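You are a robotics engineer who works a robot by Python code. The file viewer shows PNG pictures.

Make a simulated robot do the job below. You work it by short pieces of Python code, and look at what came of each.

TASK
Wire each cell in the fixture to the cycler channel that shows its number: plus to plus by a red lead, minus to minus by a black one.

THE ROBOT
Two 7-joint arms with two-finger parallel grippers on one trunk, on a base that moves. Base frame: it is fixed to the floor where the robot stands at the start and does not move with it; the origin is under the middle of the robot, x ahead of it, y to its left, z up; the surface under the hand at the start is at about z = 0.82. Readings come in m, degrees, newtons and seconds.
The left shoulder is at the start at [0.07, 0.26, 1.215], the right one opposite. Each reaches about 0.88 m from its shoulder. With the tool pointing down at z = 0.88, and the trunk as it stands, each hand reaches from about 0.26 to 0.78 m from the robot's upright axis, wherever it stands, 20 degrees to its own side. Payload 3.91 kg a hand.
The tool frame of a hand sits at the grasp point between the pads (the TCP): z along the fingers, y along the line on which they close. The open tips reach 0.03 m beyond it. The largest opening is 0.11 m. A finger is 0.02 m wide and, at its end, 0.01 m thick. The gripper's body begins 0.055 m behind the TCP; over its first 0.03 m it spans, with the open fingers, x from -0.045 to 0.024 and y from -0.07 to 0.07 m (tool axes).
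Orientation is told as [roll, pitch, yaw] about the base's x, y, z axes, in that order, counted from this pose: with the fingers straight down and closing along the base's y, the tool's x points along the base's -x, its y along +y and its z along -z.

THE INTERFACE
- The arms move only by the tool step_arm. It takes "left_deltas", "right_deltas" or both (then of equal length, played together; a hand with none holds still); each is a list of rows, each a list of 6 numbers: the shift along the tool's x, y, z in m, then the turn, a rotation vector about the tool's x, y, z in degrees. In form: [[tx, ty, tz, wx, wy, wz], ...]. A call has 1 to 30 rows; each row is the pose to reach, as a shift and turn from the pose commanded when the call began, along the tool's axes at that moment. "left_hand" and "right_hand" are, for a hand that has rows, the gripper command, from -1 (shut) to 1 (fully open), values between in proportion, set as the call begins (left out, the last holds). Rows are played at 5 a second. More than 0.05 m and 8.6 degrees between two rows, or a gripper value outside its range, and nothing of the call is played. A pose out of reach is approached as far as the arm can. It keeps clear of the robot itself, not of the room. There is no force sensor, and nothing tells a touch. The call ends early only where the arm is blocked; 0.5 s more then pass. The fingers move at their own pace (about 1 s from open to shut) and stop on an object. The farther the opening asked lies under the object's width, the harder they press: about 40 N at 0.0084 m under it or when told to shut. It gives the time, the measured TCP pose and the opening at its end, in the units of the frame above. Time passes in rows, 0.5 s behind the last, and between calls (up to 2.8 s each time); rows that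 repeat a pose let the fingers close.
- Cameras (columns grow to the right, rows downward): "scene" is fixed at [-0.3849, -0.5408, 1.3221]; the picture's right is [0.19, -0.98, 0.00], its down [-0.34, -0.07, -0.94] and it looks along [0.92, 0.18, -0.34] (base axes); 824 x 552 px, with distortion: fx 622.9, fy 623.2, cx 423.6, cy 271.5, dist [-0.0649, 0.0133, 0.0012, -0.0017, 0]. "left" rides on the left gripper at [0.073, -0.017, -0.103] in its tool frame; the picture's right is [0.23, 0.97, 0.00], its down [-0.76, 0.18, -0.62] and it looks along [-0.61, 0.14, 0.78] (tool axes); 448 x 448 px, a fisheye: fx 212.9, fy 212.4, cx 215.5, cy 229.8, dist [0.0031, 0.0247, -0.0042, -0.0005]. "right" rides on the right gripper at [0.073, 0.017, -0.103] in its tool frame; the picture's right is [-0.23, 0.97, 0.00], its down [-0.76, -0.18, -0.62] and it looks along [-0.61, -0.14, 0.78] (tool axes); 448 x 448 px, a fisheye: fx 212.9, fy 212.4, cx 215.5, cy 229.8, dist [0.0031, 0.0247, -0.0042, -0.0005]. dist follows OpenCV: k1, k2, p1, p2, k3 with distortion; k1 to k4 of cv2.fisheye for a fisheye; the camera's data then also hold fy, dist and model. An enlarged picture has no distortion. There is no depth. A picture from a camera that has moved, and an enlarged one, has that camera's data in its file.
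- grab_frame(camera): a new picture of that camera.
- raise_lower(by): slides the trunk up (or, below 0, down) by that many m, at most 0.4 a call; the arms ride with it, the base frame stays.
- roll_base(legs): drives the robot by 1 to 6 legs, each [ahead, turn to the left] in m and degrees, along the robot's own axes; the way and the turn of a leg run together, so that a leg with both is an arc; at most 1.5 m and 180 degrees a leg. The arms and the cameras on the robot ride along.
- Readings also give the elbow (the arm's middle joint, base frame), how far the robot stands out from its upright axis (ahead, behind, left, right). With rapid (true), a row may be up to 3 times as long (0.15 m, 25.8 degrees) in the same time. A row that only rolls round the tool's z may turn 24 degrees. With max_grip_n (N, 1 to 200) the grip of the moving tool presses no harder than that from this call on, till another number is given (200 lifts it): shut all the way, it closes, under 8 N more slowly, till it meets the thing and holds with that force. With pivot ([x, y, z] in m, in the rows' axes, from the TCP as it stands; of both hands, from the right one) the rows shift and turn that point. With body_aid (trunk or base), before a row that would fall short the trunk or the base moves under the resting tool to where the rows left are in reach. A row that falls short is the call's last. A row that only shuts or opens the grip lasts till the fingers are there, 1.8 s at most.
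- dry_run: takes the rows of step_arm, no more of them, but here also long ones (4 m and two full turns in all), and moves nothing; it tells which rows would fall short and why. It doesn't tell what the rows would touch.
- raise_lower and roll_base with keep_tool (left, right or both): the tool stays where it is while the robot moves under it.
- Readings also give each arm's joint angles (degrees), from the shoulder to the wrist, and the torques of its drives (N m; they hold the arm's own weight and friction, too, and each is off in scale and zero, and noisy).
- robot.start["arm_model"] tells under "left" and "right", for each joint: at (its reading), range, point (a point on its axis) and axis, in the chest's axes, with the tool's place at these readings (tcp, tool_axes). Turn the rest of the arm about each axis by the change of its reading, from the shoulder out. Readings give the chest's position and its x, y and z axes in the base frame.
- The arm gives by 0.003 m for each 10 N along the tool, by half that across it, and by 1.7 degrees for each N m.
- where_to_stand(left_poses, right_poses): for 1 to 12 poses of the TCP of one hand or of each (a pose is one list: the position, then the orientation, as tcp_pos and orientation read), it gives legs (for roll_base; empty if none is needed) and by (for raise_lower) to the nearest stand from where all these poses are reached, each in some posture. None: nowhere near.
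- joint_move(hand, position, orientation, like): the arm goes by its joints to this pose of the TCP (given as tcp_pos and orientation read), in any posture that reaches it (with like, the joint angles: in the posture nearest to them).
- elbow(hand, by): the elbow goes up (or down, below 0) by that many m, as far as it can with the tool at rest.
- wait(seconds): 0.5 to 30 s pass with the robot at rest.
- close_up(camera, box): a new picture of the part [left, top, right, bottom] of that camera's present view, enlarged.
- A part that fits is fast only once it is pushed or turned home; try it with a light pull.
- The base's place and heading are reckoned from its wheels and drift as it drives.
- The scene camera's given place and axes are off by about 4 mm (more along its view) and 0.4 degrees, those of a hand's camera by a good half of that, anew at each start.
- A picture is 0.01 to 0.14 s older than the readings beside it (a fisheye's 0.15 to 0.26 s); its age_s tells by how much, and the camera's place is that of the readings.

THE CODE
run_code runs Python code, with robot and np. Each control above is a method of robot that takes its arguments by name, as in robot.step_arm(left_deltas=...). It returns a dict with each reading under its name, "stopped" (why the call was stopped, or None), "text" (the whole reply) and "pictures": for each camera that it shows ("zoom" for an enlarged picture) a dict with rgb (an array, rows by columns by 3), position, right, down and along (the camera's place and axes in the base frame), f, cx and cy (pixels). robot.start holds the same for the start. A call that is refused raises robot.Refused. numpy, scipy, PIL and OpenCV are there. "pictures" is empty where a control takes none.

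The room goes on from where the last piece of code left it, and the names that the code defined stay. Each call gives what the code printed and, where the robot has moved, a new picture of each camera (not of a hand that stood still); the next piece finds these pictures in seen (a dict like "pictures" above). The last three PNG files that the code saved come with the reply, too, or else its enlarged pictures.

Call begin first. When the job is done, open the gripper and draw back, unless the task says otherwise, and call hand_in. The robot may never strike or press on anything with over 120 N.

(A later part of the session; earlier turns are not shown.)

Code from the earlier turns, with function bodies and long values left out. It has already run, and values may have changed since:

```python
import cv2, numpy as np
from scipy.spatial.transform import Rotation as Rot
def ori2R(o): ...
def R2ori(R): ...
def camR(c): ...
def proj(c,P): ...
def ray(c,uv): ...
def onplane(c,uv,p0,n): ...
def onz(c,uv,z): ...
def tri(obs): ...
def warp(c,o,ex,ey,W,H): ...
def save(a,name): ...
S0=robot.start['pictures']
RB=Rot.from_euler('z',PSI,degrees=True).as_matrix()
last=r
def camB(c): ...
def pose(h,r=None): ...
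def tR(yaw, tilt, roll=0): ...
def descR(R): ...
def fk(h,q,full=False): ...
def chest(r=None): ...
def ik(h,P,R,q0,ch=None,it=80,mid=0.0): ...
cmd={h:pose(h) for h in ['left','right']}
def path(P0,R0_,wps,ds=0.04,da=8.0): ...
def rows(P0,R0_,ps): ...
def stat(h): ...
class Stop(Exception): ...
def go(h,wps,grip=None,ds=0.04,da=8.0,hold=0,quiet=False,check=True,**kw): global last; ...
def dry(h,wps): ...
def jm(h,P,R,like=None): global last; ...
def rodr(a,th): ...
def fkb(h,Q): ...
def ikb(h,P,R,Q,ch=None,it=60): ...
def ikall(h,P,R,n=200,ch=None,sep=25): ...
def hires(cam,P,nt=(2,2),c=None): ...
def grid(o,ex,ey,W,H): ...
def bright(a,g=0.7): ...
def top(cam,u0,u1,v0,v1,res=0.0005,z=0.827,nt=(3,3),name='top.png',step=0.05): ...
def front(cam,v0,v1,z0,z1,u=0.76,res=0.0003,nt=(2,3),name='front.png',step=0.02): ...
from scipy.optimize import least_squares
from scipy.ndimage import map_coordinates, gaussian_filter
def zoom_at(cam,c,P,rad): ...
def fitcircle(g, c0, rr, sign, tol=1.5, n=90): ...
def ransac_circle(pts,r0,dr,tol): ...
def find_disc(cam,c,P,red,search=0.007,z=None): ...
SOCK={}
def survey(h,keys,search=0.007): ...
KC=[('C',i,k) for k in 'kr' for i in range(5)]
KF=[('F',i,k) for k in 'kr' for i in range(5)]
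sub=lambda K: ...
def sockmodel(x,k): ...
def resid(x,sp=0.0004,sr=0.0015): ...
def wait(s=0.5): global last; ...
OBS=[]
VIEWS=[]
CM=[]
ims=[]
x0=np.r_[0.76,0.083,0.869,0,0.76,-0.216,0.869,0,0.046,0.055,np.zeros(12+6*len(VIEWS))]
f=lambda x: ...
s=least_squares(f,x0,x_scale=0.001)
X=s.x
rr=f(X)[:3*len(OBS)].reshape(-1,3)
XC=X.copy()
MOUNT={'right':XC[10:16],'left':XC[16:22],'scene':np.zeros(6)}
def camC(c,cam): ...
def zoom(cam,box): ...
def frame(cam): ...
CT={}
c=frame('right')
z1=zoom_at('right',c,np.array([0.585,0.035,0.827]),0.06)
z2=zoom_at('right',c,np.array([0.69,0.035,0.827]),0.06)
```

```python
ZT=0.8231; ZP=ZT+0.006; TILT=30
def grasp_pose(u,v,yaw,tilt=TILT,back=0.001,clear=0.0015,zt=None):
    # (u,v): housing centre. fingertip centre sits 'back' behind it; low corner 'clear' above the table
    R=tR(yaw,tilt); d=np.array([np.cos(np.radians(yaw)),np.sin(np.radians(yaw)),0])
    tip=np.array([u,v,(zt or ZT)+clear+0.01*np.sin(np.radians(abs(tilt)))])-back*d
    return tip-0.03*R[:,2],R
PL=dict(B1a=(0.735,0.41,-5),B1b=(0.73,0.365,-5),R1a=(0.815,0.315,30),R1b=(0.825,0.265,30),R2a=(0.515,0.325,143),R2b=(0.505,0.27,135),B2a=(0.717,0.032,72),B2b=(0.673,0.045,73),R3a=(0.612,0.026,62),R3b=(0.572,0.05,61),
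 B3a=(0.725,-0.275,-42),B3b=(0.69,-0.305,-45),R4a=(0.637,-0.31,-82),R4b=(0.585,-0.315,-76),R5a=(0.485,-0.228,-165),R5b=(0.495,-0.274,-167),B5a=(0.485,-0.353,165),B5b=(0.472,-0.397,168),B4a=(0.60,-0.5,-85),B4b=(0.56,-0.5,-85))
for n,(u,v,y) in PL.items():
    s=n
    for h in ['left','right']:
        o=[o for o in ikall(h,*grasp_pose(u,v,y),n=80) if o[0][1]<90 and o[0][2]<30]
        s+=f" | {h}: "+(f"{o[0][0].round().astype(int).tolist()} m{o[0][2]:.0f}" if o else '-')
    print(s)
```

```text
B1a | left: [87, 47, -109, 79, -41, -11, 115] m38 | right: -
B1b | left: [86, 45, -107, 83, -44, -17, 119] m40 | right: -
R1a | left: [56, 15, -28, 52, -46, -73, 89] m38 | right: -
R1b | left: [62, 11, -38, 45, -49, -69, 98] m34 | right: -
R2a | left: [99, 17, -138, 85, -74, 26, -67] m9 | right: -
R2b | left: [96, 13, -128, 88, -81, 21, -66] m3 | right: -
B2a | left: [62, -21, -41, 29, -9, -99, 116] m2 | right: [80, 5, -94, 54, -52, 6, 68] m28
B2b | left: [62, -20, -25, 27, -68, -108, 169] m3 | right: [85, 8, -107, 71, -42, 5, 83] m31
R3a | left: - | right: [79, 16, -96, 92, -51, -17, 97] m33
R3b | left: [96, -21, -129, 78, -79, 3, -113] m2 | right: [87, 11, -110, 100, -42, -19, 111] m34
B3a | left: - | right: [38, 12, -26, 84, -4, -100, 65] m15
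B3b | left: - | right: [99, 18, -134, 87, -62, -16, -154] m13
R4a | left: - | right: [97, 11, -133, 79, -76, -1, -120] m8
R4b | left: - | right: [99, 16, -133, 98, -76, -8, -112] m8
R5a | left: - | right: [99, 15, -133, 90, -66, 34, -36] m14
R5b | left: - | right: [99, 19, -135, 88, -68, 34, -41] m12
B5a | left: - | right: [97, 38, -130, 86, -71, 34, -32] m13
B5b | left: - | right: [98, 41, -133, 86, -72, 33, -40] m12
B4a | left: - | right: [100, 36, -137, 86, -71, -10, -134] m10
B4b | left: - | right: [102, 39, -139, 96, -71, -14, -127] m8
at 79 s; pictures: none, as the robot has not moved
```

```python
cp,cR=chest(); print(cp)
for du,dz in [(0,0),(0.05,0),(0.05,0.06),(0.05,-0.06)]:
    print(du,dz)
    for k in [('F',0,'k'),('F',1,'k'),('F',2,'k'),('F',4,'k'),('C',0,'k'),('C',1,'k'),('C',2,'k'),('C',4,'k')]:
        s=str(k)
        for h in ['left','right']:
            R=tR(0,30); P=SOCK[k]-[0.016,0,0]-0.03*R[:,2]
            o=[o for o in ikall(h,P,R,n=60,ch=(cp+[du,0,dz],cR)) if o[0][1]<90 and o[0][2]<-50]
            s+=f" | {h}: "+(f"{o[0][0].round().astype(int).tolist()} m{o[0][2]:.0f}" if o else '-')
        print(s)
```

```text
[0.0496 0.0007 1.2013]
0 0
('F', 0, 'k') | left: [97, 18, -119, 82, -51, -17, 154] m18 | right: -
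('F', 1, 'k') | left: [84, 16, -94, 76, -67, -29, 145] m17 | right: [71, -23, -53, 28, -48, -62, 99] m0
('F', 2, 'k') | left: [81, 9, -86, 70, -71, -35, 142] m13 | right: [80, -17, -81, 36, -66, -38, 132] m6
('F', 4, 'k') | left: [84, -5, -93, 56, -68, -29, 145] m16 | right: [86, -1, -97, 61, -67, -27, 150] m17
('C', 0, 'k') | left: - | right: [84, 16, -94, 76, -67, -30, 146] m17
('C', 1, 'k') | left: - | right: [86, 22, -96, 80, -64, -28, 144] m20
('C', 2, 'k') | left: - | right: [93, 26, -112, 84, -54, -20, 146] m26
('C', 4, 'k') | left: - | right: [95, 37, -115, 85, -48, -16, 137] m32
0.05 0
('F', 0, 'k') | left: [81, 25, -87, 92, -75, -36, 151] m9 | right: -
('F', 1, 'k') | left: [87, 18, -99, 90, -70, -31, 158] m14 | right: [77, -21, -75, 41, -72, -48, 138] m2
('F', 2, 'k') | left: [45, 0, -52, 86, 68, -103, -17] m12 | right: [84, -13, -93, 56, -73, -32, 156] m10
('F', 4, 'k') | left: [47, -12, -54, 73, 69, -97, -15] m11 | right: [44, -6, -50, 82, 49, -99, 2] m16
('C', 0, 'k') | left: [65, -20, -50, 46, -64, -73, 115] m3 | right: [93, 17, -110, 92, -63, -26, 164] m8
('C', 1, 'k') | left: - | right: [89, 25, -103, 94, -66, -29, 157] m15
('C', 2, 'k') | left: - | right: [98, 28, -119, 98, -53, -24, 157] m15
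('C', 4, 'k') | left: - | right: [99, 40, -121, 98, -47, -22, 144] m26
0.05 0.06
('F', 0, 'k') | left: [84, 23, -106, 89, -57, -33, 151] m21 | right: -
('F', 1, 'k') | left: [77, 18, -94, 85, -66, -38, 149] m18 | right: [63, -19, -62, 42, -54, -64, 113] m4
('F', 2, 'k') | left: [79, 11, -97, 81, -66, -37, 153] m18 | right: [63, -12, -64, 52, -65, -63, 125] m11
('F', 4, 'k') | left: [78, -3, -97, 67, -67, -36, 154] m17 | right: [76, 2, -92, 71, -69, -40, 153] m15
('C', 0, 'k') | left: [53, -18, -51, 51, -32, -77, 84] m5 | right: [84, 17, -107, 87, -59, -32, 157] m15
('C', 1, 'k') | left: - | right: [83, 24, -105, 90, -58, -33, 151] m21
('C', 2, 'k') | left: - | right: [82, 31, -103, 92, -56, -33, 145] m27
('C', 4, 'k') | left: - | right: [79, 43, -99, 92, -51, -30, 132] m33
0.05 -0.06
('F', 0, 'k') | left: [96, 24, -102, 97, -70, -24, 160] m12 | right: -
('F', 1, 'k') | left: [93, 18, -97, 93, -76, -26, 162] m8 | right: [90, -22, -90, 45, -77, -27, 154] m1
('F', 2, 'k') | left: [91, 12, -92, 87, -80, -28, 163] m4 | right: [94, -14, -100, 61, -74, -20, 165] m7
('F', 4, 'k') | left: [55, -8, -59, 78, 65, -109, -6] m6 | right: [51, -5, -54, 85, 51, -108, 3] m7
('C', 0, 'k') | left: [88, -22, -85, 43, -78, -32, 150] m1 | right: [92, 19, -94, 93, -78, -27, 162] m6
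('C', 1, 'k') | left: - | right: [96, 25, -102, 97, -71, -24, 161] m11
('C', 2, 'k') | left: - | right: [93, 32, -97, 99, -72, -25, 155] m12
('C', 4, 'k') | left: - | right: [108, 40, -123, 101, -51, -16, 149] m23
at 79 s; pictures: none, as the robot has not moved
```

```python
from scipy.optimize import minimize
PD=dict(L=0.030,W=0.012,r=0.0015,pin=0.015,cone=0.010)
_sph=np.array([[x,y,z] for x in(-1,0,1) for y in(-1,0,1) for z in(-1,0,1) if (x,y,z)!=(0,0,0)],float); _sph/=np.linalg.norm(_sph,axis=1,keepdims=True)
_ang=np.arange(16)*np.pi/8
def ring(x,r): return np.c_[np.full(16,x),r*np.cos(_ang),r*np.sin(_ang)]
def plugparts(D=None):
    D=D or PD; L,W,r=D['L'],D['W'],D['r']
    cs=np.array([[a*(L/2-r),b*(W/2-r),c*(W/2-r)] for a in(-1,1) for b in(-1,1) for c in(-1,1)])
    hs=(cs[:,None]+r*_sph[None]).reshape(-1,3)
    return dict(h=hs,c=np.vstack([ring(-L/2,0.0037),ring(-L/2-D['cone'],0.0026)]),p=np.vstack([ring(L/2,0.002),ring(L/2+D['pin']-0.003,0.002),ring(L/2+D['pin'],0.0007)]))
def plugR(yaw,pitch=0,roll=0): return Rot.from_euler('ZYX',[yaw,-pitch,roll],degrees=True).as_matrix()
def hull(c,pts): return cv2.convexHull(proj(c,pts).astype(np.float32))[:,0]
def drawplug(im,c,P,R,col=(0,255,0),sc=1,parts='hcp'):
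    pp=plugparts()
    for k in parts:
        cv2.polylines(im,[np.round(((hull(c,pp[k]@R.T+P)+0.5)*sc-0.5)*16).astype(np.int32)],True,col,1,cv2.LINE_AA,4)
    return im
def vcam(c,P,rad,N=400,up=(0,0,1)):
    a=np.asarray(P)-c['position']; d=np.linalg.norm(a); a=a/d; r=np.cross(a,up); r/=np.linalg.norm(r); dn=np.cross(a,r)
    v=dict(position=c['position'],right=r,down=dn,along=a,f=N/2*d/rad,cx=(N-1)/2,cy=(N-1)/2)
    uu,vv=np.meshgrid(np.arange(N),np.arange(N)); m=proj(c,c['position']+ray(v,np.stack([uu,vv],-1))).astype(np.float32)
    v['rgb']=cv2.remap(np.ascontiguousarray(c['rgb']),m[...,0],m[...,1],cv2.INTER_CUBIC); return v
def look(cam,P,rad,N=400,up=(0,0,1),c=None):
    c=c or frame(cam); P=np.asarray(P,float)
    return vcam(zoom_at(cam,c,P,rad*1.1),P,rad,N,up)
def likel(rgb,red):
    a=rgb.astype(float)+1
    if red: return np.clip(((a[...,0]-a[...,1])/(a[...,0]+a[...,1])-0.17)*4,-1,1)
    b=a[...,2]; bg=np.percentile(b[b>2],60); s=np.clip((0.52-b/bg)*6,-1,1)
    s[(a[...,0]-a[...,1])/(a[...,0]+a[...,1])>0.15]=-1; return s
def silh(v,P,R,pp,parts='hc'):
    N=v['rgb'].shape[0]; m=np.zeros((N,N),np.uint8)
    for k in parts: cv2.fillConvexPoly(m,np.round(hull(v,pp[k]@R.T+P)*16).astype(np.int32),255,cv2.LINE_AA,4)
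    return m
def fitplug(vs,u,v_,yaw,red,z=None,free=3,D=None):
    if isinstance(vs,dict): vs=[vs]
    Ls=[likel(v['rgb'],red) for v in vs]; z=z or ZP; pp=plugparts(D)
    def un(x):
        x=np.r_[x,np.zeros(6-len(x))]
        return np.array([u+x[0]*.001,v_+x[1]*.001,z+x[3]*.001]),(yaw+x[2]*3,x[4]*3,x[5]*5)
    def cost(x,LL):
        P,a=un(x); R=plugR(*a); return -sum((silh(v,P,R,pp)*L).sum() for v,L in zip(vs,LL))/255
    x=np.zeros(free)
    for sg,st in [(8,3),(0,1),(0,0.4)]:
        LL=[gaussian_filter(L,sg) if sg else L for L in Ls]
        s=minimize(cost,x,args=(LL,),method='Nelder-Mead',options=dict(initial_simplex=np.vstack([x,x+st*np.eye(free)]),xatol=0.02,fatol=0.5)); x=s.x
    P,a=un(x); q=-s.fun/sum(silh(v,P,plugR(*a),pp).sum()/255 for v in vs)
    return P,a,q,s.fun
def show(vs,name='s.png'): save(np.hstack(vs),name)
c=frame('right'); ims=[]; VV={}
for n in ['R3a','R3b','B2b']:
    u,v_,y=PL[n]; vw=look('right',[u,v_,ZP],0.04,c=c,up=(np.cos(np.radians(y)),np.sin(np.radians(y)),0)); VV[n]=vw
    P,a,q,_=fitplug(vw,u,v_,y,n[0]=='R'); print(n,P,a,q)
    ims.append(drawplug(bright(vw['rgb']),vw,P,plugR(*a)))
show(ims)
for L in (0.029,0.030,0.031):
    print(L,[round(sum(fitplug(VV[n],*PL[n],True,D=dict(PD,L=L,W=W))[3] for n in ['R3a','R3b'])) for W in (0.010,0.011,0.012)])
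```

```text
R3a [0.6096 0.025  0.8291] (np.float64(60.24160768240893), np.float64(0.0), np.float64(0.0)) 0.7641755849189565
R3b [0.571  0.0496 0.8291] (np.float64(59.56993550160131), np.float64(0.0), np.float64(0.0)) 0.858027052521467
B2b [0.6706 0.0438 0.8291] (np.float64(74.85316702359144), np.float64(0.0), np.float64(0.0)) 0.837717825996994
0.029 [-19149, -19821, -18991]
0.03 [-19611, -20234, -19207]
0.031 [-19926, -20368, -19115]
at 79 s; pictures: s.png
```

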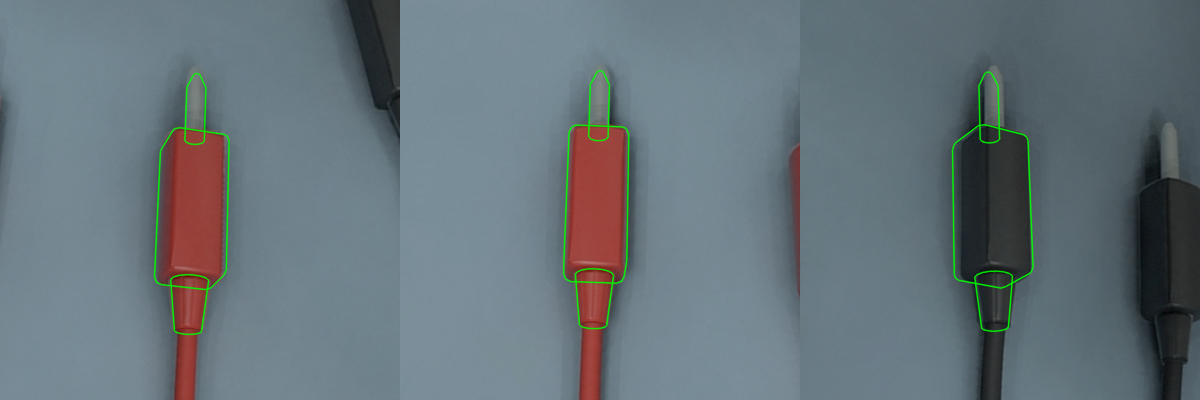

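```python
PD.update(W=0.011,pin=0.016); ZP=ZT+0.0055
def boxpts(x,y,z,n=3): return np.array([[a,b,c] for a in np.linspace(*x,n) for b in np.linspace(*y,2*n-1) for c in np.linspace(*z,n)])
def gpts(h,gap):
    sg=1 if h=='right' else -1; g=gap/2
    F=np.vstack([boxpts((-.01,.01),(s*g,s*(g+.01)),(0,.03),2) for s in(-1,1)]+[boxpts((-.011,.011),(s*g,s*(g+.018)),(-.055,0),2) for s in(-1,1)])
    B=np.vstack([boxpts((-.045,.024),(-.07,.07),(-.085,-.055)),boxpts((-.048,.035),(-.072,.072),(-.12,-.085)),boxpts((.055,.10),(sg*.017-.022,sg*.017+.022),(-.14,-.09)),np.array([0,0,-.19])+.06*_sph])
    return F,B
BOX=[((0.763,0.93),(-0.045,0.213),(0.8,1.015)),((0.763,0.93),(-0.345,-0.087),(0.8,0.995)),((0.94,2),(-2,2),(0,3))]
def bdist(Pts):
    d=9
    for b in BOX:
        lo,hi=np.array(b).T; q=np.maximum(lo-Pts,Pts-hi); d=min(d,(np.linalg.norm(np.maximum(q,0),axis=1)+np.minimum(q.max(1),0)).min())
    return d
def clear(h,P,R,gap=0.035):
    F,B=gpts(h,gap); F=F@R.T+P; B=B@R.T+P
    return min(bdist(B),B[:,2].min()-ZT),bdist(F),F[:,2].min()-ZT
YAW={'right':45.,'left':-20.}
def cur(h):
    y,t,r=descR(cmd[h][1]); y=y+360*np.round((YAW[h]-y)/360); return cmd[h][0].copy(),y,t,r
def plan(h,wps,ds=0.035,da=7.5):
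    P,y,t,r=cur(h); out=[]
    for w in wps:
        P1=np.asarray(w[0],float); y1,t1=w[1],w[2]; r1=w[3] if len(w)>3 else 0
        n=int(max(1,np.ceil(np.linalg.norm(P1-P)/ds-1e-6),np.ceil(np.linalg.norm([y1-y,t1-t,r1-r])/da-1e-6)))
        for i in range(1,n+1):
            s=i/n; out.append((P+(P1-P)*s,tR(y+(y1-y)*s,t+(t1-t)*s,r+(r1-r)*s)))
        P,y,t,r=P1,y1,t1,r1
    return out,y
def mv(h,wps,grip=None,ds=0.035,da=7.5,settle=0,mc=0.008,test=False,dryrun=True,**kw):
    if isinstance(wps,tuple): wps=[wps]
    ps,y=plan(h,wps,ds,da)
    gap=max(last[h+'_finger_gap'],0 if grip is None else (grip+1)*0.055)
    cl=np.min([clear(h,P,R,gap) for P,R in ps],0)
    if cl[0]<mc or cl[1]<0.0005 or cl[2]<0.0002: print('CLEARANCE',cl); raise Stop()
    if dryrun and (len(ps)>3 or test):
        k=int(np.ceil(len(ps)/29)); sub_=ps[k-1::k]+([ps[-1]] if len(ps)%k else [])
        t=robot.dry_run(**{h+'_deltas':rows(*cmd[h],sub_)})['text']
        if not t.startswith('every'): print('DRY',len(sub_),t); raise Stop()
    if test: print('ok',cl); return
    try: go(h,ps,grip=grip,ds=1,da=90,quiet=True,**kw)
    except Stop:
        yy=descR(cmd[h][1])[0]; YAW[h]=est_yaw(h); raise
    YAW[h]=y
    if settle: wait(settle)
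def est_yaw(h):
    q7=last[h+'_joint angles'][6]; y=descR(pose(h)[1])[0]
    g=(155-q7) if h=='right' else (q7-155)
    return y+360*np.round((g-y)/360)
def G(gap): return gap/0.055-1
P,R=grasp_pose(0.637,-0.31,278)
print(clear('right',P,R))
mv('right',[([0.55,-0.12,1.0],90,5),([0.57,-0.3,1.0],200,10),(P+[0,0,0.09],278,30),(P+[0,0,0.05],278,30)],grip=G(0.032),settle=1.0)
print(stat('right'))
def locate(h,u,v_,y,red,rad=0.04,free=3,c=None,z=None):
    vw=look(h,[u,v_,z or ZP],rad,c=c,up=(np.cos(np.radians(y)),np.sin(np.radians(y)),1.0))
    P,a,q,_=fitplug(vw,u,v_,y,red,z=z,free=free); print('plug',P,np.round(a,1),round(q,2))
    return P,a,drawplug(bright(vw['rgb']),vw,P,plugR(*a))
Pp,a,im=locate('right',0.637,-0.31,278,True); show([im])
```

```text
(np.float64(0.05705700829093674), np.float64(0.09174645132453163), np.float64(0.0014999999999999458))
DRY 18 right hand would fall short: row 13, 14, 15, 16, 17, 18 (row 13: joint 5, 7 at its end (1 is at the shoulder); short by 0.005 m and 119.0 degrees; another posture of the arm reaches the last pose; with body_aid the robot looks for a place from which the rows are in reach)
Traceback (most recent call last):
  File "code24", line 53, in <module>
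    mv('right',[([0.55,-0.12,1.0],90,5),([0.57,-0.3,1.0],200,10),(P+[0,0,0.09],278,30),(P+[0,0,0.05],278,30)],grip=G(0.032),settle=1.0)
    ~~^^^^^^^^^^^^^^^^^^^^^^^^^^^^^^^^^^^^^^^^^^^^^^^^^^^^^^^^^^^^^^^^^^^^^^^^^^^^^^^^^^^^^^^^^^^^^^^^^^^^^^^^^^^^^^^^^^^^^^^^^^^^^^^^^
  File "code24", line 39, in mv
    if not t.startswith('every'): print('DRY',len(sub_),t); raise Stop()
                                                            ^^^^^^^^^^^^
Stop
at 79 s; pictures: scene
```

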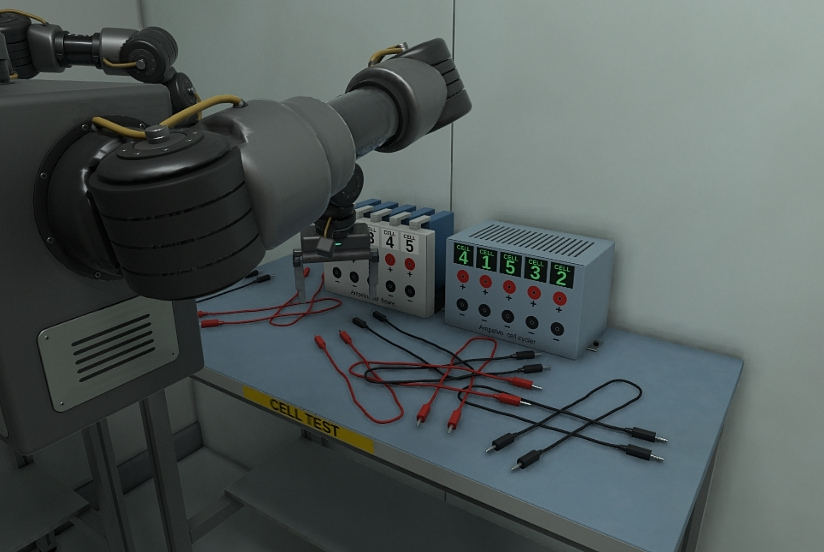

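```python
cp,cR=chest()
R30=tR(0,30)
tests=[('right',grasp_pose(0.637,-0.31,278)[0]+[0,0,0.09],tR(278,30)),('right',np.array([0.57,-0.3,1.0]),tR(230,10)),('right',np.array([0.48,-0.23,0.93]),tR(195,30)),('right',np.array([0.55,-0.1,1.15]),tR(100,10)),
 ('right',grasp_pose(0.69,-0.305,315)[0],tR(315,30)),('right',grasp_pose(0.6,-0.5,275)[0],tR(275,30)),('right',grasp_pose(0.47,0.15,90)[0],tR(90,30)),
 ('left',grasp_pose(0.515,0.325,143)[0],tR(143,30)),('left',grasp_pose(0.825,0.265,30)[0],tR(30,30))]
tests+=[(h,SOCK[k]-[0.016,0,0]-0.03*R30[:,2],R30) for h,k in [('left',('F',0,'k')),('left',('F',4,'k')),('right',('F',3,'k')),('right',('C',0,'k')),('right',('C',4,'k'))]]
for h,P,R in tests:
    s=f'{h} {P.round(2)} {descR(R).round()}'
    for dz in (0,0.07,0.14,0.2):
        o=[o for o in ikall(h,P,R,n=80,ch=(cp+[0,0,dz],cR)) if o[0][1]<90 and o[0][2]<-30]
        s+=' | '+(f"m{o[0][2]:.0f} q3={o[0][0][2]:.0f} q4={o[0][0][3]:.0f}" if o else '-')
    print(s)
```

```text
right [ 0.63 -0.29  0.95] [-82.  30.   0.] | m8 q3=-139 q4=88 | m7 q3=-133 q4=81 | m4 q3=-124 q4=71 | m13 q3=-132 q4=63
right [ 0.57 -0.3   1.  ] [-130.   10.    0.] | m14 q3=-132 q4=100 | m15 q3=-132 q4=99 | m10 q3=-119 q4=93 | m20 q3=-127 q4=88
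right [ 0.48 -0.23  0.93] [-165.   30.    0.] | m14 q3=-133 q4=102 | m8 q3=-122 q4=95 | m14 q3=-133 q4=88 | m15 q3=-128 q4=77
right [ 0.55 -0.1   1.15] [100.  10.   0.] | m26 q3=-121 q4=102 | m29 q3=-117 q4=106 | m27 q3=-115 q4=107 | m26 q3=-114 q4=105
right [ 0.68 -0.29  0.86] [-45.  30.   0.] | m12 q3=-135 q4=87 | m21 q3=-39 q4=82 | m35 q3=-35 q4=71 | m44 q3=-57 q4=58
right [ 0.6  -0.48  0.86] [-85.  30.  -0.] | m10 q3=-137 q4=86 | m13 q3=-125 q4=76 | m18 q3=-122 q4=65 | m22 q3=-34 q4=55
right [0.47 0.13 0.86] [90. 30.  0.] | m24 q3=-90 q4=96 | m24 q3=-88 q4=88 | m24 q3=-92 q4=78 | m21 q3=-94 q4=67
left [0.53 0.32 0.86] [143.  30.   0.] | m9 q3=-138 q4=86 | m11 q3=-136 q4=76 | m8 q3=-130 q4=61 | m10 q3=-131 q4=42
left [0.81 0.26 0.86] [30. 30.  0.] | m27 q3=-51 q4=40 | m32 q3=-43 q4=37 | - | -
left [0.73 0.18 0.9 ] [-0. 30.  0.] | m21 q3=-98 q4=80 | m29 q3=-98 q4=74 | m38 q3=-99 q4=66 | m39 q3=-78 q4=56
left [ 0.73 -0.01  0.9 ] [-0. 30.  0.] | m16 q3=-108 q4=58 | m18 q3=-66 q4=50 | m17 q3=-62 q4=44 | m12 q3=-59 q4=31
right [0.73 0.04 0.9 ] [-0. 30.  0.] | m14 q3=-82 q4=49 | m15 q3=-58 q4=48 | m14 q3=-61 q4=40 | m7 q3=-56 q4=23
right [ 0.73 -0.12  0.9 ] [-0. 30.  0.] | m19 q3=-32 q4=78 | m27 q3=-98 q4=71 | m35 q3=-51 q4=64 | m34 q3=-73 q4=53
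right [ 0.73 -0.31  0.9 ] [-0. 30.  0.] | m34 q3=-113 q4=85 | m36 q3=-99 q4=78 | m45 q3=-100 q4=70 | m51 q3=-96 q4=59
at 79 s; pictures: none, as the robot has not moved
```

```python
last=robot.raise_lower(by=0.11); wait(1.0)
for h in cmd: cmd[h]=pose(h); print(stat(h))
jm('right',cmd['right'][0].round(2),tR(45,10),like=last['right_joint angles'])
P,R=grasp_pose(0.637,-0.31,278)
mv('right',[([0.55,-0.12,1.0],90,5),([0.57,-0.3,1.0],200,5),(P+[0,0,0.09],278,15),(P+[0,0,0.05],278,30)],grip=G(0.032),settle=1.0)
print(stat('right'))
def locate(h,u,v_,y,red,rad=0.04,free=3,c=None,z=None):
    vw=look(h,[u,v_,z or ZP],rad,c=c,up=(np.cos(np.radians(y)),np.sin(np.radians(y)),1.0))
    P,a,q,_=fitplug(vw,u,v_,y,red,z=z,free=free); print('plug',P,np.round(a,1),round(q,2))
    return P,a,drawplug(bright(vw['rgb']),vw,P,plugR(*a))
Pp,a,im=locate('right',0.637,-0.31,278,True); show([im])
```

```text
left P=[0.5978 0.3506 1.1577] ytr=[-20.   14.8   0. ] gap=0.1101 q=[119, 49, -114, 106, -71, 9, 126] el=[0.36 0.53 1.43]
right P=[0.6006 0.0301 1.0385] ytr=[44.9 10.1 -0.1] gap=0.1099 q=[102, -2, -113, 84, -60, 8, 133] el=[ 0.49 -0.22  1.38]
right P=[0.6005 0.0302 1.0387] ytr=[44.9 10.1 -0.2] gap=0.1099 q=[101, -2, -111, 83, -63, 6, 132] el=[ 0.49 -0.22  1.37]
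DRY 18 right hand would fall short: row 13, 14, 15, 16, 17, 18 (row 13: joint 5, 7 at its end (1 is at the shoulder); short by 0.004 m and 109.0 degrees; another posture of the arm reaches the last pose; with body_aid the robot looks for a place from which the rows are in reach)
Traceback (most recent call last):
  File "code26", line 6, in <module>
    mv('right',[([0.55,-0.12,1.0],90,5),([0.57,-0.3,1.0],200,5),(P+[0,0,0.09],278,15),(P+[0,0,0.05],278,30)],grip=G(0.032),settle=1.0)
    ~~^^^^^^^^^^^^^^^^^^^^^^^^^^^^^^^^^^^^^^^^^^^^^^^^^^^^^^^^^^^^^^^^^^^^^^^^^^^^^^^^^^^^^^^^^^^^^^^^^^^^^^^^^^^^^^^^^^^^^^^^^^^^^^^^
  File "code24", line 39, in mv
    if not t.startswith('every'): print('DRY',len(sub_),t); raise Stop()
                                                            ^^^^^^^^^^^^
Stop
at 83 s; pictures: scene, right, left
```

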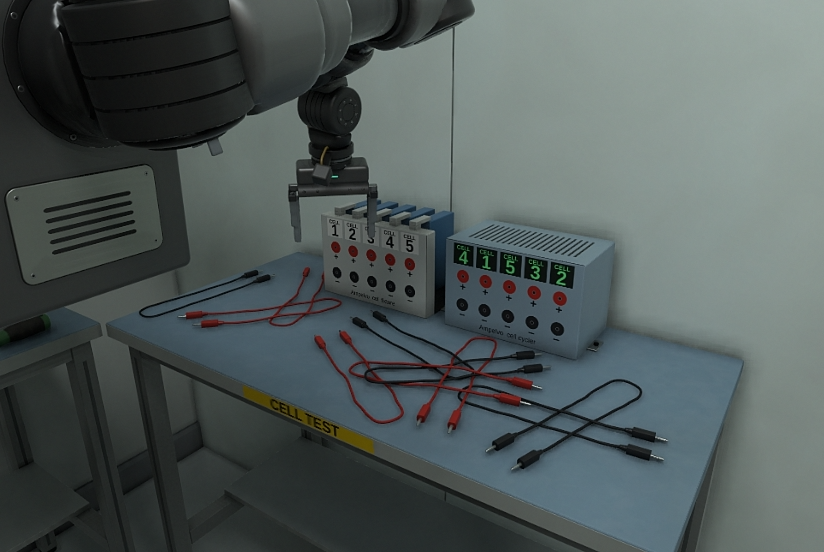

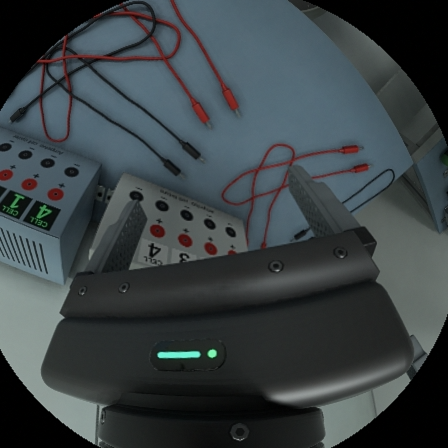

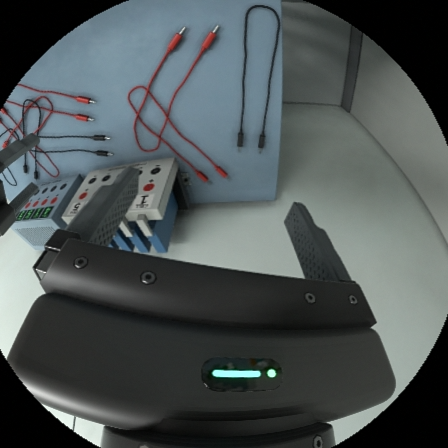

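```python
def rows(P0,R0_,ps):
    out=[]; prev=np.zeros(3)
    for P,R in ps:
        rv=np.degrees(Rot.from_matrix(R0_.T@R).as_rotvec()); n=np.linalg.norm(rv)
        if n>1e-6:
            alt=rv-360*rv/n
            if np.linalg.norm(alt-prev)<np.linalg.norm(rv-prev): rv=alt
        prev=rv; out.append(list(map(float,np.r_[R0_.T@(P-P0),rv])))
    return out
def go(h,wps,grip=None,ds=0.04,da=8.0,hold=0,quiet=False,check=True,**kw):
    global last
    if isinstance(wps,tuple): wps=[wps]
    ps=path(*cmd[h],wps,ds,da); ps+= [ps[-1]]*hold
    while ps:
        n=min(30,len(ps))
        for i in range(n):
            if np.degrees(Rot.from_matrix(cmd[h][1].T@ps[i][1]).magnitude())>150: n=i; break
        ch,ps=ps[:n],ps[n:]
        a={h+'_deltas':rows(*cmd[h],ch)}
        if grip is not None: a[h+'_hand']=float(grip)
        last=robot.step_arm(**a,**kw)
        cmd[h]=ch[-1]
        P,R=pose(h); e=np.linalg.norm(P-cmd[h][0]); ea=np.degrees(Rot.from_matrix(R.T@cmd[h][1]).magnitude())
        if last['stopped'] or (check and (e>0.008 or ea>3)):
            print('STOP',last['stopped'],e,ea); print(last['text']); 
            cmd[h]=pose(h)
            raise Stop()
    if not quiet: print(stat(h))
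    return last
def locate(h,u,v_,y,red,rad=0.04,free=3,c=None,z=None):
    vw=look(h,[u,v_,z or ZP],rad,c=c,up=(np.cos(np.radians(y)),np.sin(np.radians(y)),1.0))
    P,a,q,_=fitplug(vw,u,v_,y,red,z=z,free=free); print('plug',P,np.round(a,1),round(q,2))
    return P,a,drawplug(bright(vw['rgb']),vw,P,plugR(*a))
P,R=grasp_pose(0.637,-0.31,278)
mv('right',[([0.55,-0.12,1.0],90,5),([0.57,-0.3,1.0],200,5),(P+[0,0,0.09],278,15),(P+[0,0,0.05],278,30)],grip=G(0.032),settle=1.0)
print(stat('right'))
Pp,a,im=locate('right',0.637,-0.31,278,True); show([im])
```

```text
right P=[ 0.6367 -0.2944  0.9047] ytr=[-81.9  30.   -0.2] gap=0.0321 q=[90, 9, -134, 72, -72, -3, -122] el=[ 0.5  -0.3   1.29]
plug [ 0.6399 -0.3071  0.8286] [280.9   0.    0. ] 0.83
at 92 s; pictures: scene, right, s.png
```

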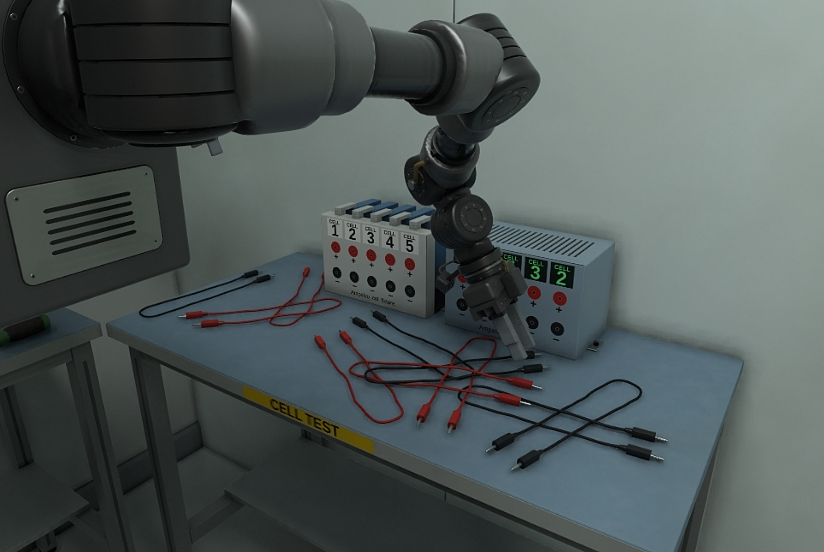

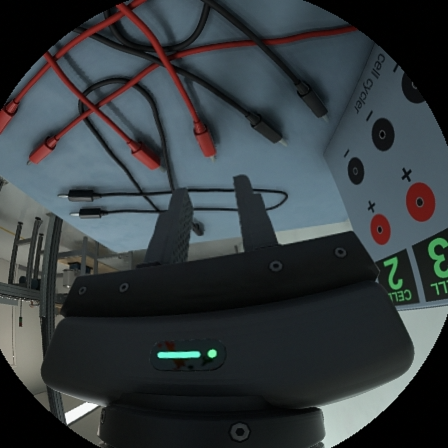

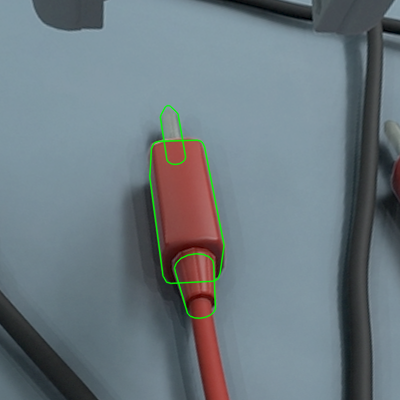

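```python
c=frame('scene'); obs=[]; ims=[]
# coarse: shift seen at one socket
k=('F',2,'r'); z=zoom_at('scene',c,SOCK[k],0.05); vw=vcam(z,SOCK[k],0.04); im=bright(vw['rgb'])
for kk in KF: cv2.circle(im,tuple(int(t) for t in proj(vw,SOCK[kk])),3,(0,255,0),1)
k=('C',3,'r'); z=zoom_at('scene',c,SOCK[k],0.05); vw=vcam(z,SOCK[k],0.04); im2=bright(vw['rgb'])
for kk in KC: cv2.circle(im2,tuple(int(t) for t in proj(vw,SOCK[kk])),3,(0,255,0),1)
show([im,im2])
```

```text
at 92 s; pictures: s.png
```

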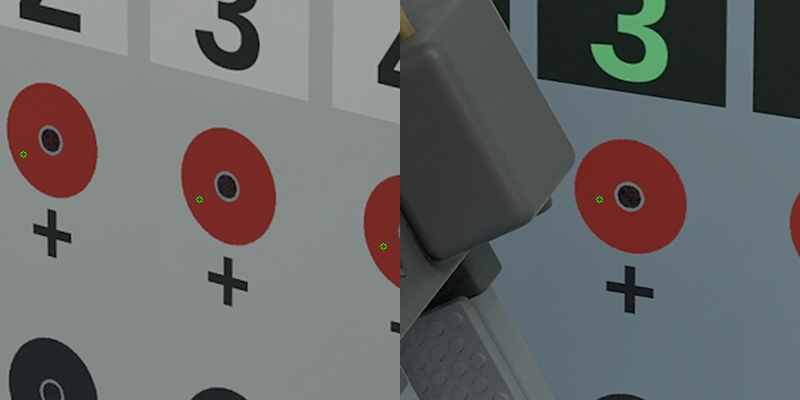

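```python
c=frame('scene'); obs=[]
for k in [KF[0],KF[2],KF[4],KF[5],KF[7],KF[9],KC[3],KC[4],KC[8],KC[9]]:
    o=find_disc('scene',c,SOCK[k]+[0,-0.007,0.002],k[2]=='r',0.005)
    if o and o['fr']>0.6: obs.append((k,o['d']))
cR=camR(c); cp=c['position']
def f(m):
    p=cp+cR@m[:3]; R=cR@Rot.from_rotvec(m[3:]).as_matrix()
    return np.r_[np.concatenate([np.cross(R.T@(SOCK[k]-p),d)/0.00015 for k,d in obs]),m[:3]/0.008,m[3:]/0.012]
s=least_squares(f,np.zeros(6),x_scale=0.001); print(len(obs),s.x,np.abs(s.fun).max(),s.fun[:-6].std())
MOUNT['scene']=s.x
def locate2(cams,u,v_,y,red,rad=0.04,free=5,z=None):
    vs=[look(h,[u,v_,z or ZP],rad,up=(0,0,1) if h=='scene' else (np.cos(np.radians(y)),np.sin(np.radians(y)),1.0)) for h in cams]
    P,a,q,_=fitplug(vs,u,v_,y,red,z=z,free=free); print('plug',P,np.round(a,1),round(q,2))
    return P,a,np.hstack([drawplug(bright(vw['rgb']),vw,P,plugR(*a)) for vw in vs])
Pp,a,im=locate2(['right','scene'],0.6399,-0.3071,281,True,free=6); show([im])
```

```text
10 [ 0.0039 -0.0005  0.0085 -0.002  -0.0083 -0.0059] 1.068208454703732 0.15270107111576894
plug [ 0.6393 -0.306   0.8277] [279.8  -3.2  -6.6] 0.9
at 92 s; pictures: s.png
```

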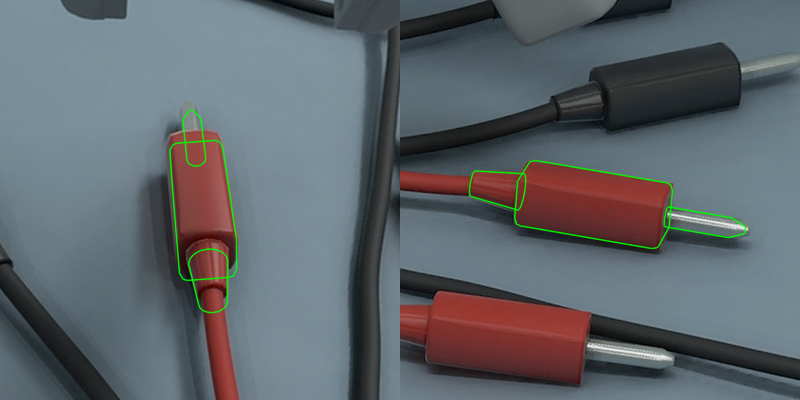

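```python
vs=[look('scene',[0.495,-0.27,ZP],0.03),look('scene',[0.487,-0.349,ZP],0.03),look('right',[0.6393,-0.303,ZP],0.02)]
show([bright(v['rgb'],0.6) for v in vs])
```

```text
at 92 s; pictures: s.png
```

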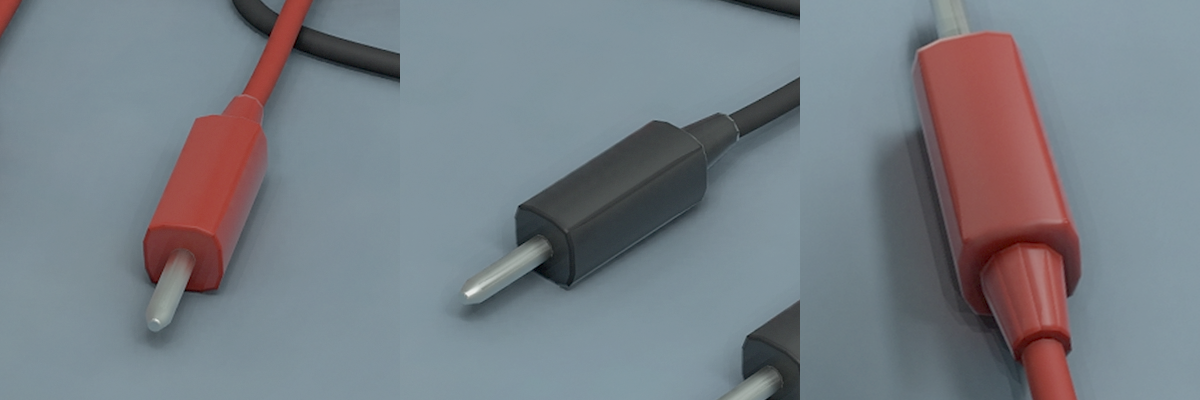

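```python
def grip(h,g,hold=1,**kw):
    return go(h,cmd[h],grip=g,hold=hold,quiet=True,check=False,**kw)
def pick(h,u,v_,y,tilt=30,back=0.001,clr=0.001,lift=0.04,zt=None,**kw):
    P,R=grasp_pose(u,v_,y,tilt,back,clr,zt)
    mv(h,[(P+[0,0,0.02],y,tilt)],dryrun=False); mv(h,[(P,y,tilt)],ds=0.007,dryrun=False,settle=0.5)
    print('at',pose(h)[0]-P)
    grip(h,-1,hold=2,**kw); print('gap',last[h+'_finger_gap'])
    if lift: mv(h,[(P+[0,0,lift],y,tilt)],ds=0.01,dryrun=False,settle=1.0); print(stat(h))
pick('right',0.6395,-0.3065,280)
P,R=cmd['right']; tip=P+0.03*R[:,2]
vs=[look('right',tip+[0,0,0],0.025),look('scene',tip,0.04)]
show([bright(v['rgb'],0.6) for v in vs])
```

```text
at [-0.0017 -0.0011 -0.0007]
gap 0.0109
right P=[ 0.636  -0.2917  0.8943] ytr=[-79.9  30.   -0.1] gap=0.0109 q=[86, 11, -129, 70, -75, -9, -126] el=[ 0.5  -0.3   1.27]
at 97 s; pictures: scene, right, s.png
```

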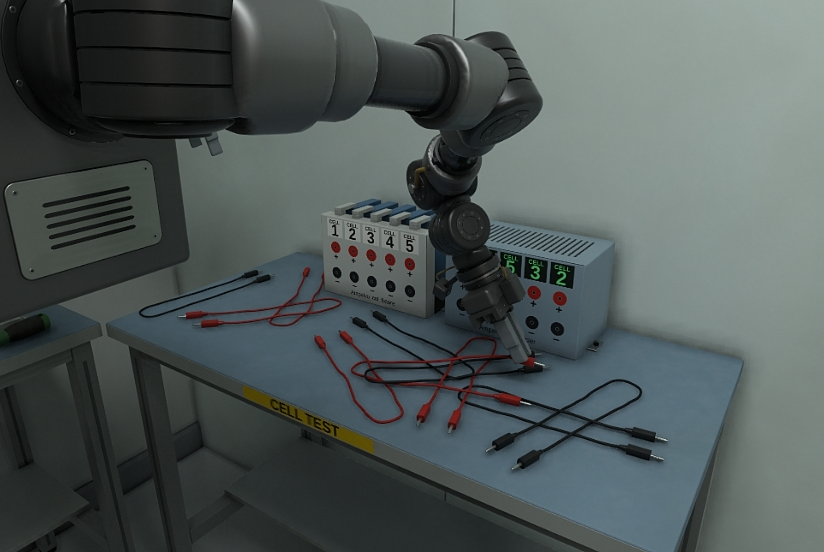

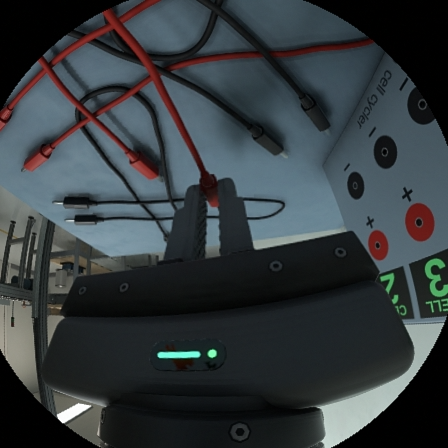

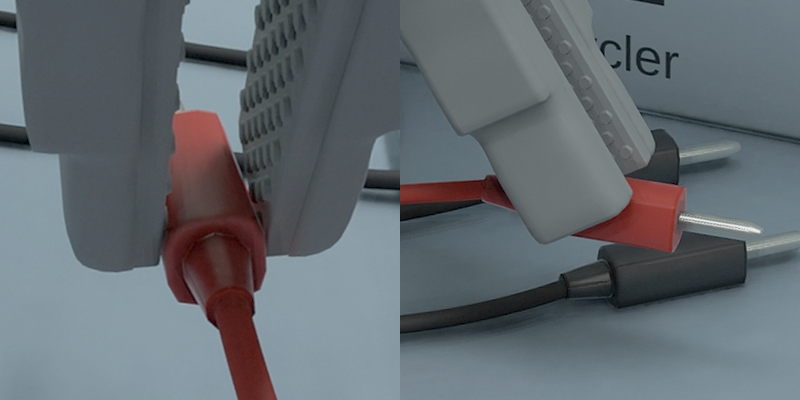

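```python
mv('right',[([0.60,-0.25,1.0],270,15),([0.56,-0.15,1.05],190,5),([0.50,-0.02,1.12],110,10),([0.47,0.08,1.12],90,15)],ds=0.03,settle=1.0)
print(stat('right'))
z=zoom('scene',[240,200,700,510]); save(bright(z['rgb']),'s.png')
```

```text
right P=[0.4704 0.0802 1.1212] ytr=[90.3 14.9  0. ] gap=0.0108 q=[104, 0, -94, 105, -68, 8, 109] el=[ 0.49 -0.22  1.4 ]
at 106 s; pictures: scene, right, s.png
```

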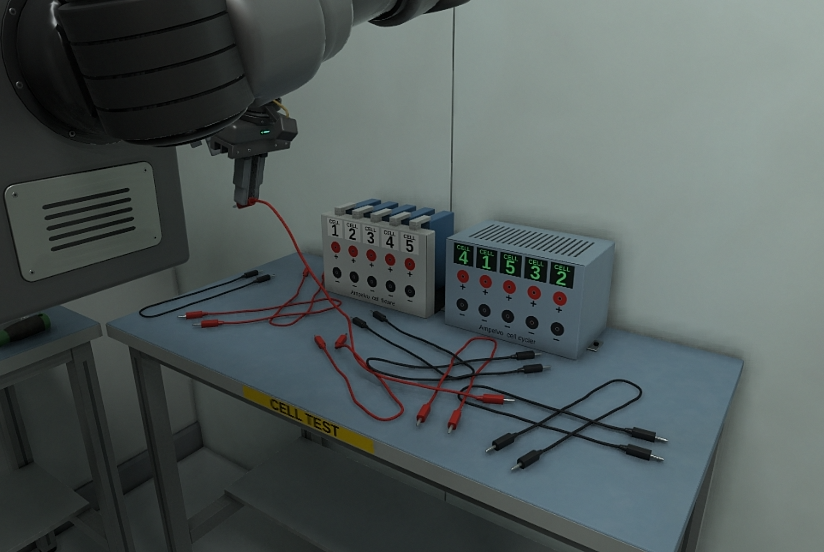

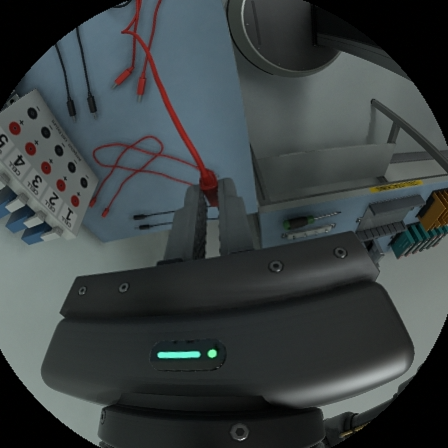

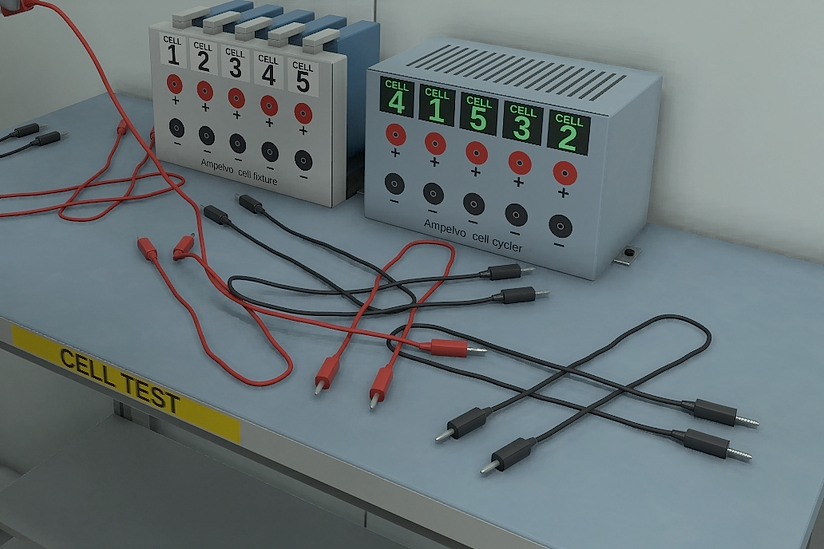

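```python
vs=[look('scene',[0.58,-0.03,ZP+0.02],0.09,500),look('right',[0.58,-0.03,ZP+0.02],0.09,500,up=(1,0,0))]
show([bright(v['rgb'],0.6) for v in vs])
```

```text
at 106 s; pictures: s.png
```

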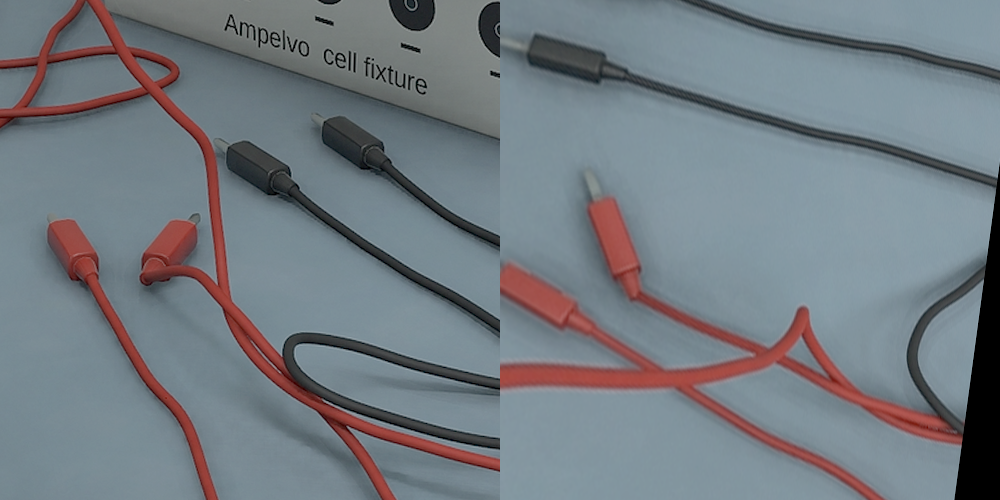

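```python
mv('right',[([0.45,0.06,1.22],90,15)],ds=0.015,settle=1.0)
print(stat('right'))
z=zoom('scene',[240,200,700,510]); save(bright(z['rgb']),'s.png')
```

```text
right P=[0.4482 0.0606 1.2201] ytr=[90.3 14.9  0. ] gap=0.0108 q=[116, 4, -88, 110, -68, 20, 114] el=[ 0.46 -0.25  1.48]
at 108 s; pictures: scene, right, s.png
```

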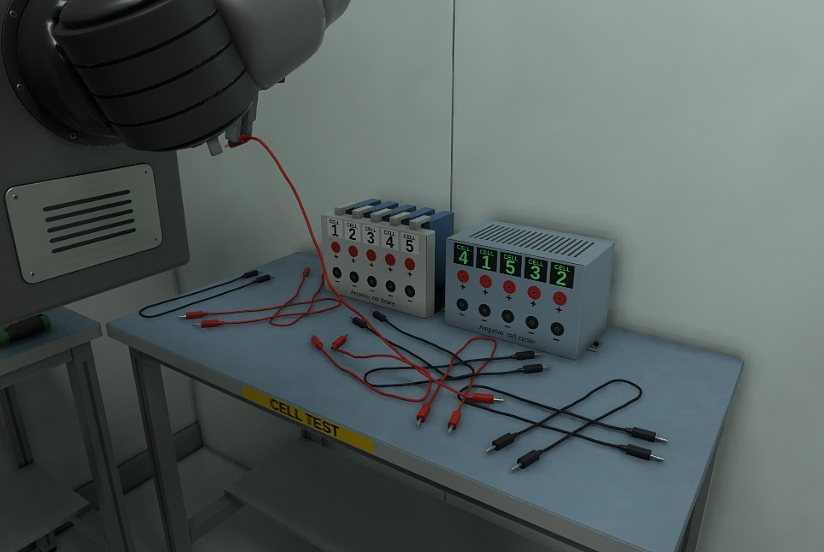

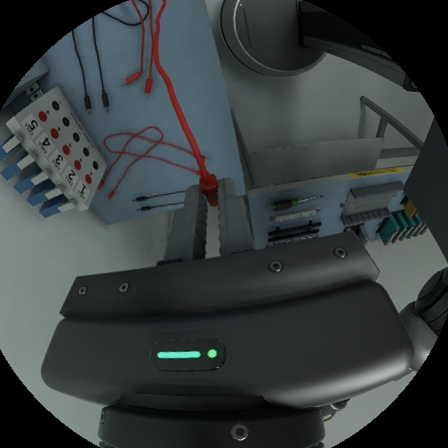

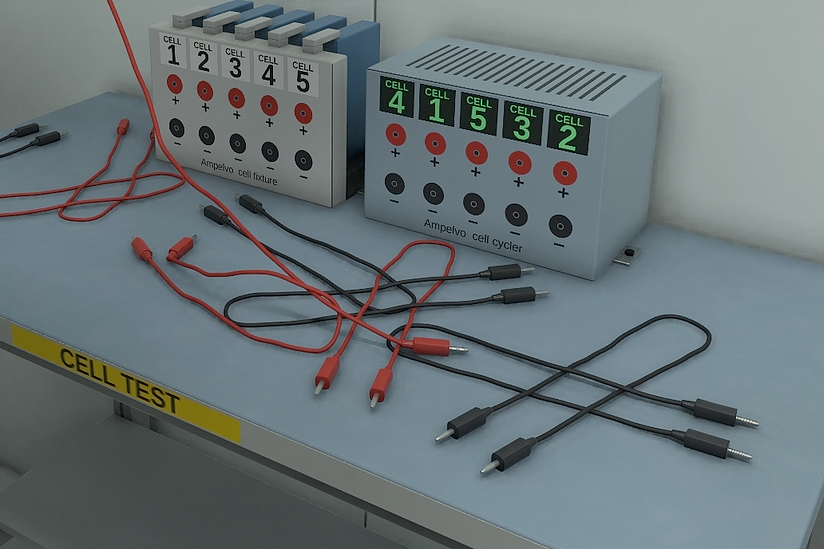

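```python
def put(h,u,v_,y,tilt=30,gap=0.032,up=0.06,clr=0.002):
    P,R=grasp_pose(u,v_,y,tilt,0.001,clr)
    mv(h,[(P+[0,0,0.02],y,tilt)],ds=0.025); mv(h,[(P,y,tilt)],ds=0.007,dryrun=False)
    grip(h,G(gap),hold=2); mv(h,[(P+[0,0,up],y,tilt)],ds=0.015,dryrun=False,settle=0.5); print(stat(h))
mv('right',[([0.45,0.14,1.08],95,20),([0.455,0.19,0.95],100,30)],ds=0.025)
put('right',0.455,0.21,100)
mv('right',[([0.56,0.0,1.02],70,5)],settle=1.0,grip=1)
a=top('right',0.40,0.78,-0.40,0.26,res=0.0006,name='top.png',nt=(2,3))
```

```text
right P=[0.4574 0.1947 0.9153] ytr=[99.8 30.3 -0.1] gap=0.0317 q=[79, -11, -111, 82, -39, -3, 81] el=[ 0.48 -0.16  1.23]
at 119 s; pictures: scene, right, top.png
```

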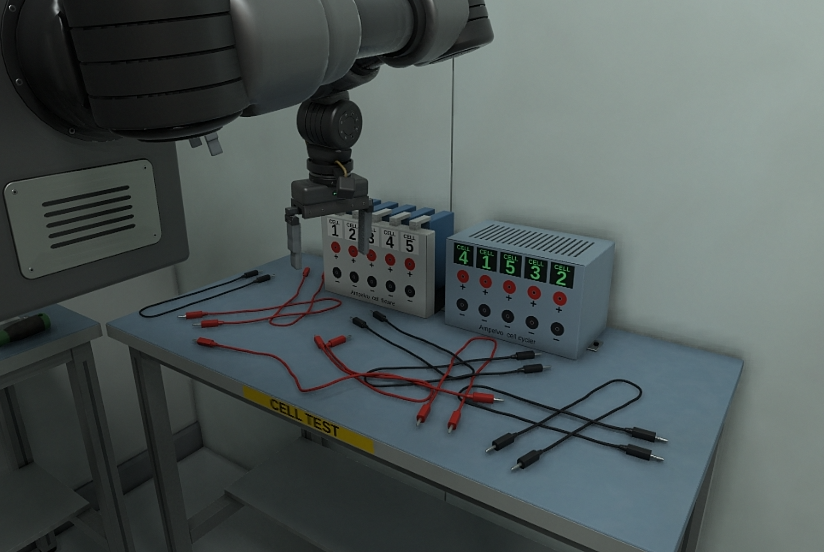

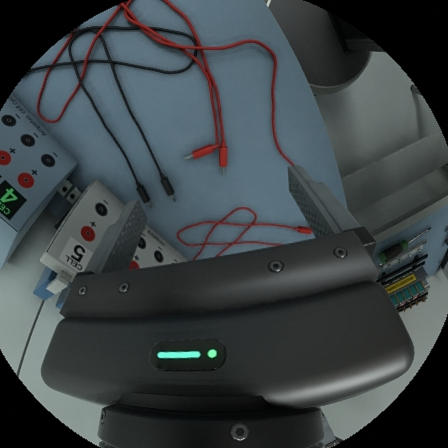

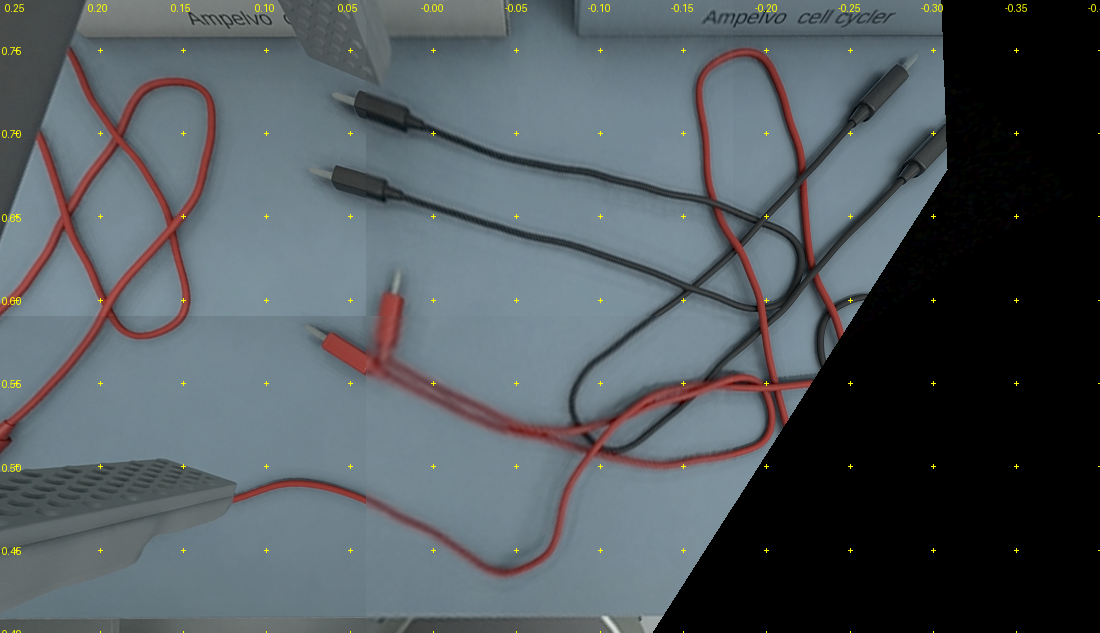

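```python
def sync(h):
    P,y,t,r=cur(h); global last
    Pm,Rm=pose(h)
    a=dict(hand=h,position=list(map(float,RB@Pm)),orientation=list(map(float,R2ori(RB@Rm))),like=list(map(float,last[h+'_joint angles'])))
    last=robot.joint_move(**a); cmd[h]=(Pm,Rm)
mv('right',[([0.60,-0.33,1.06],20,5)])
sync('left')
P,R=grasp_pose(0.59,0.025,-8)
mv('left',[([0.58,0.1,1.05],-10,20),(P+[0,0,0.05],-8,30)],grip=G(0.024),settle=1.0); print(stat('left'))
Pp,a,im=locate2(['left','scene'],0.59,0.025,-8,True,free=3); show([im])
```

```text
left P=[0.5746 0.0274 0.9057] ytr=[-8.2 29.9  0.1] gap=0.0237 q=[77, 6, -106, 96, -68, -44, 169] el=[0.49 0.27 1.22]
plug [0.5868 0.025  0.8286] [-11.3   0.    0. ] 0.9
at 127 s; pictures: scene, right, left, s.png
```

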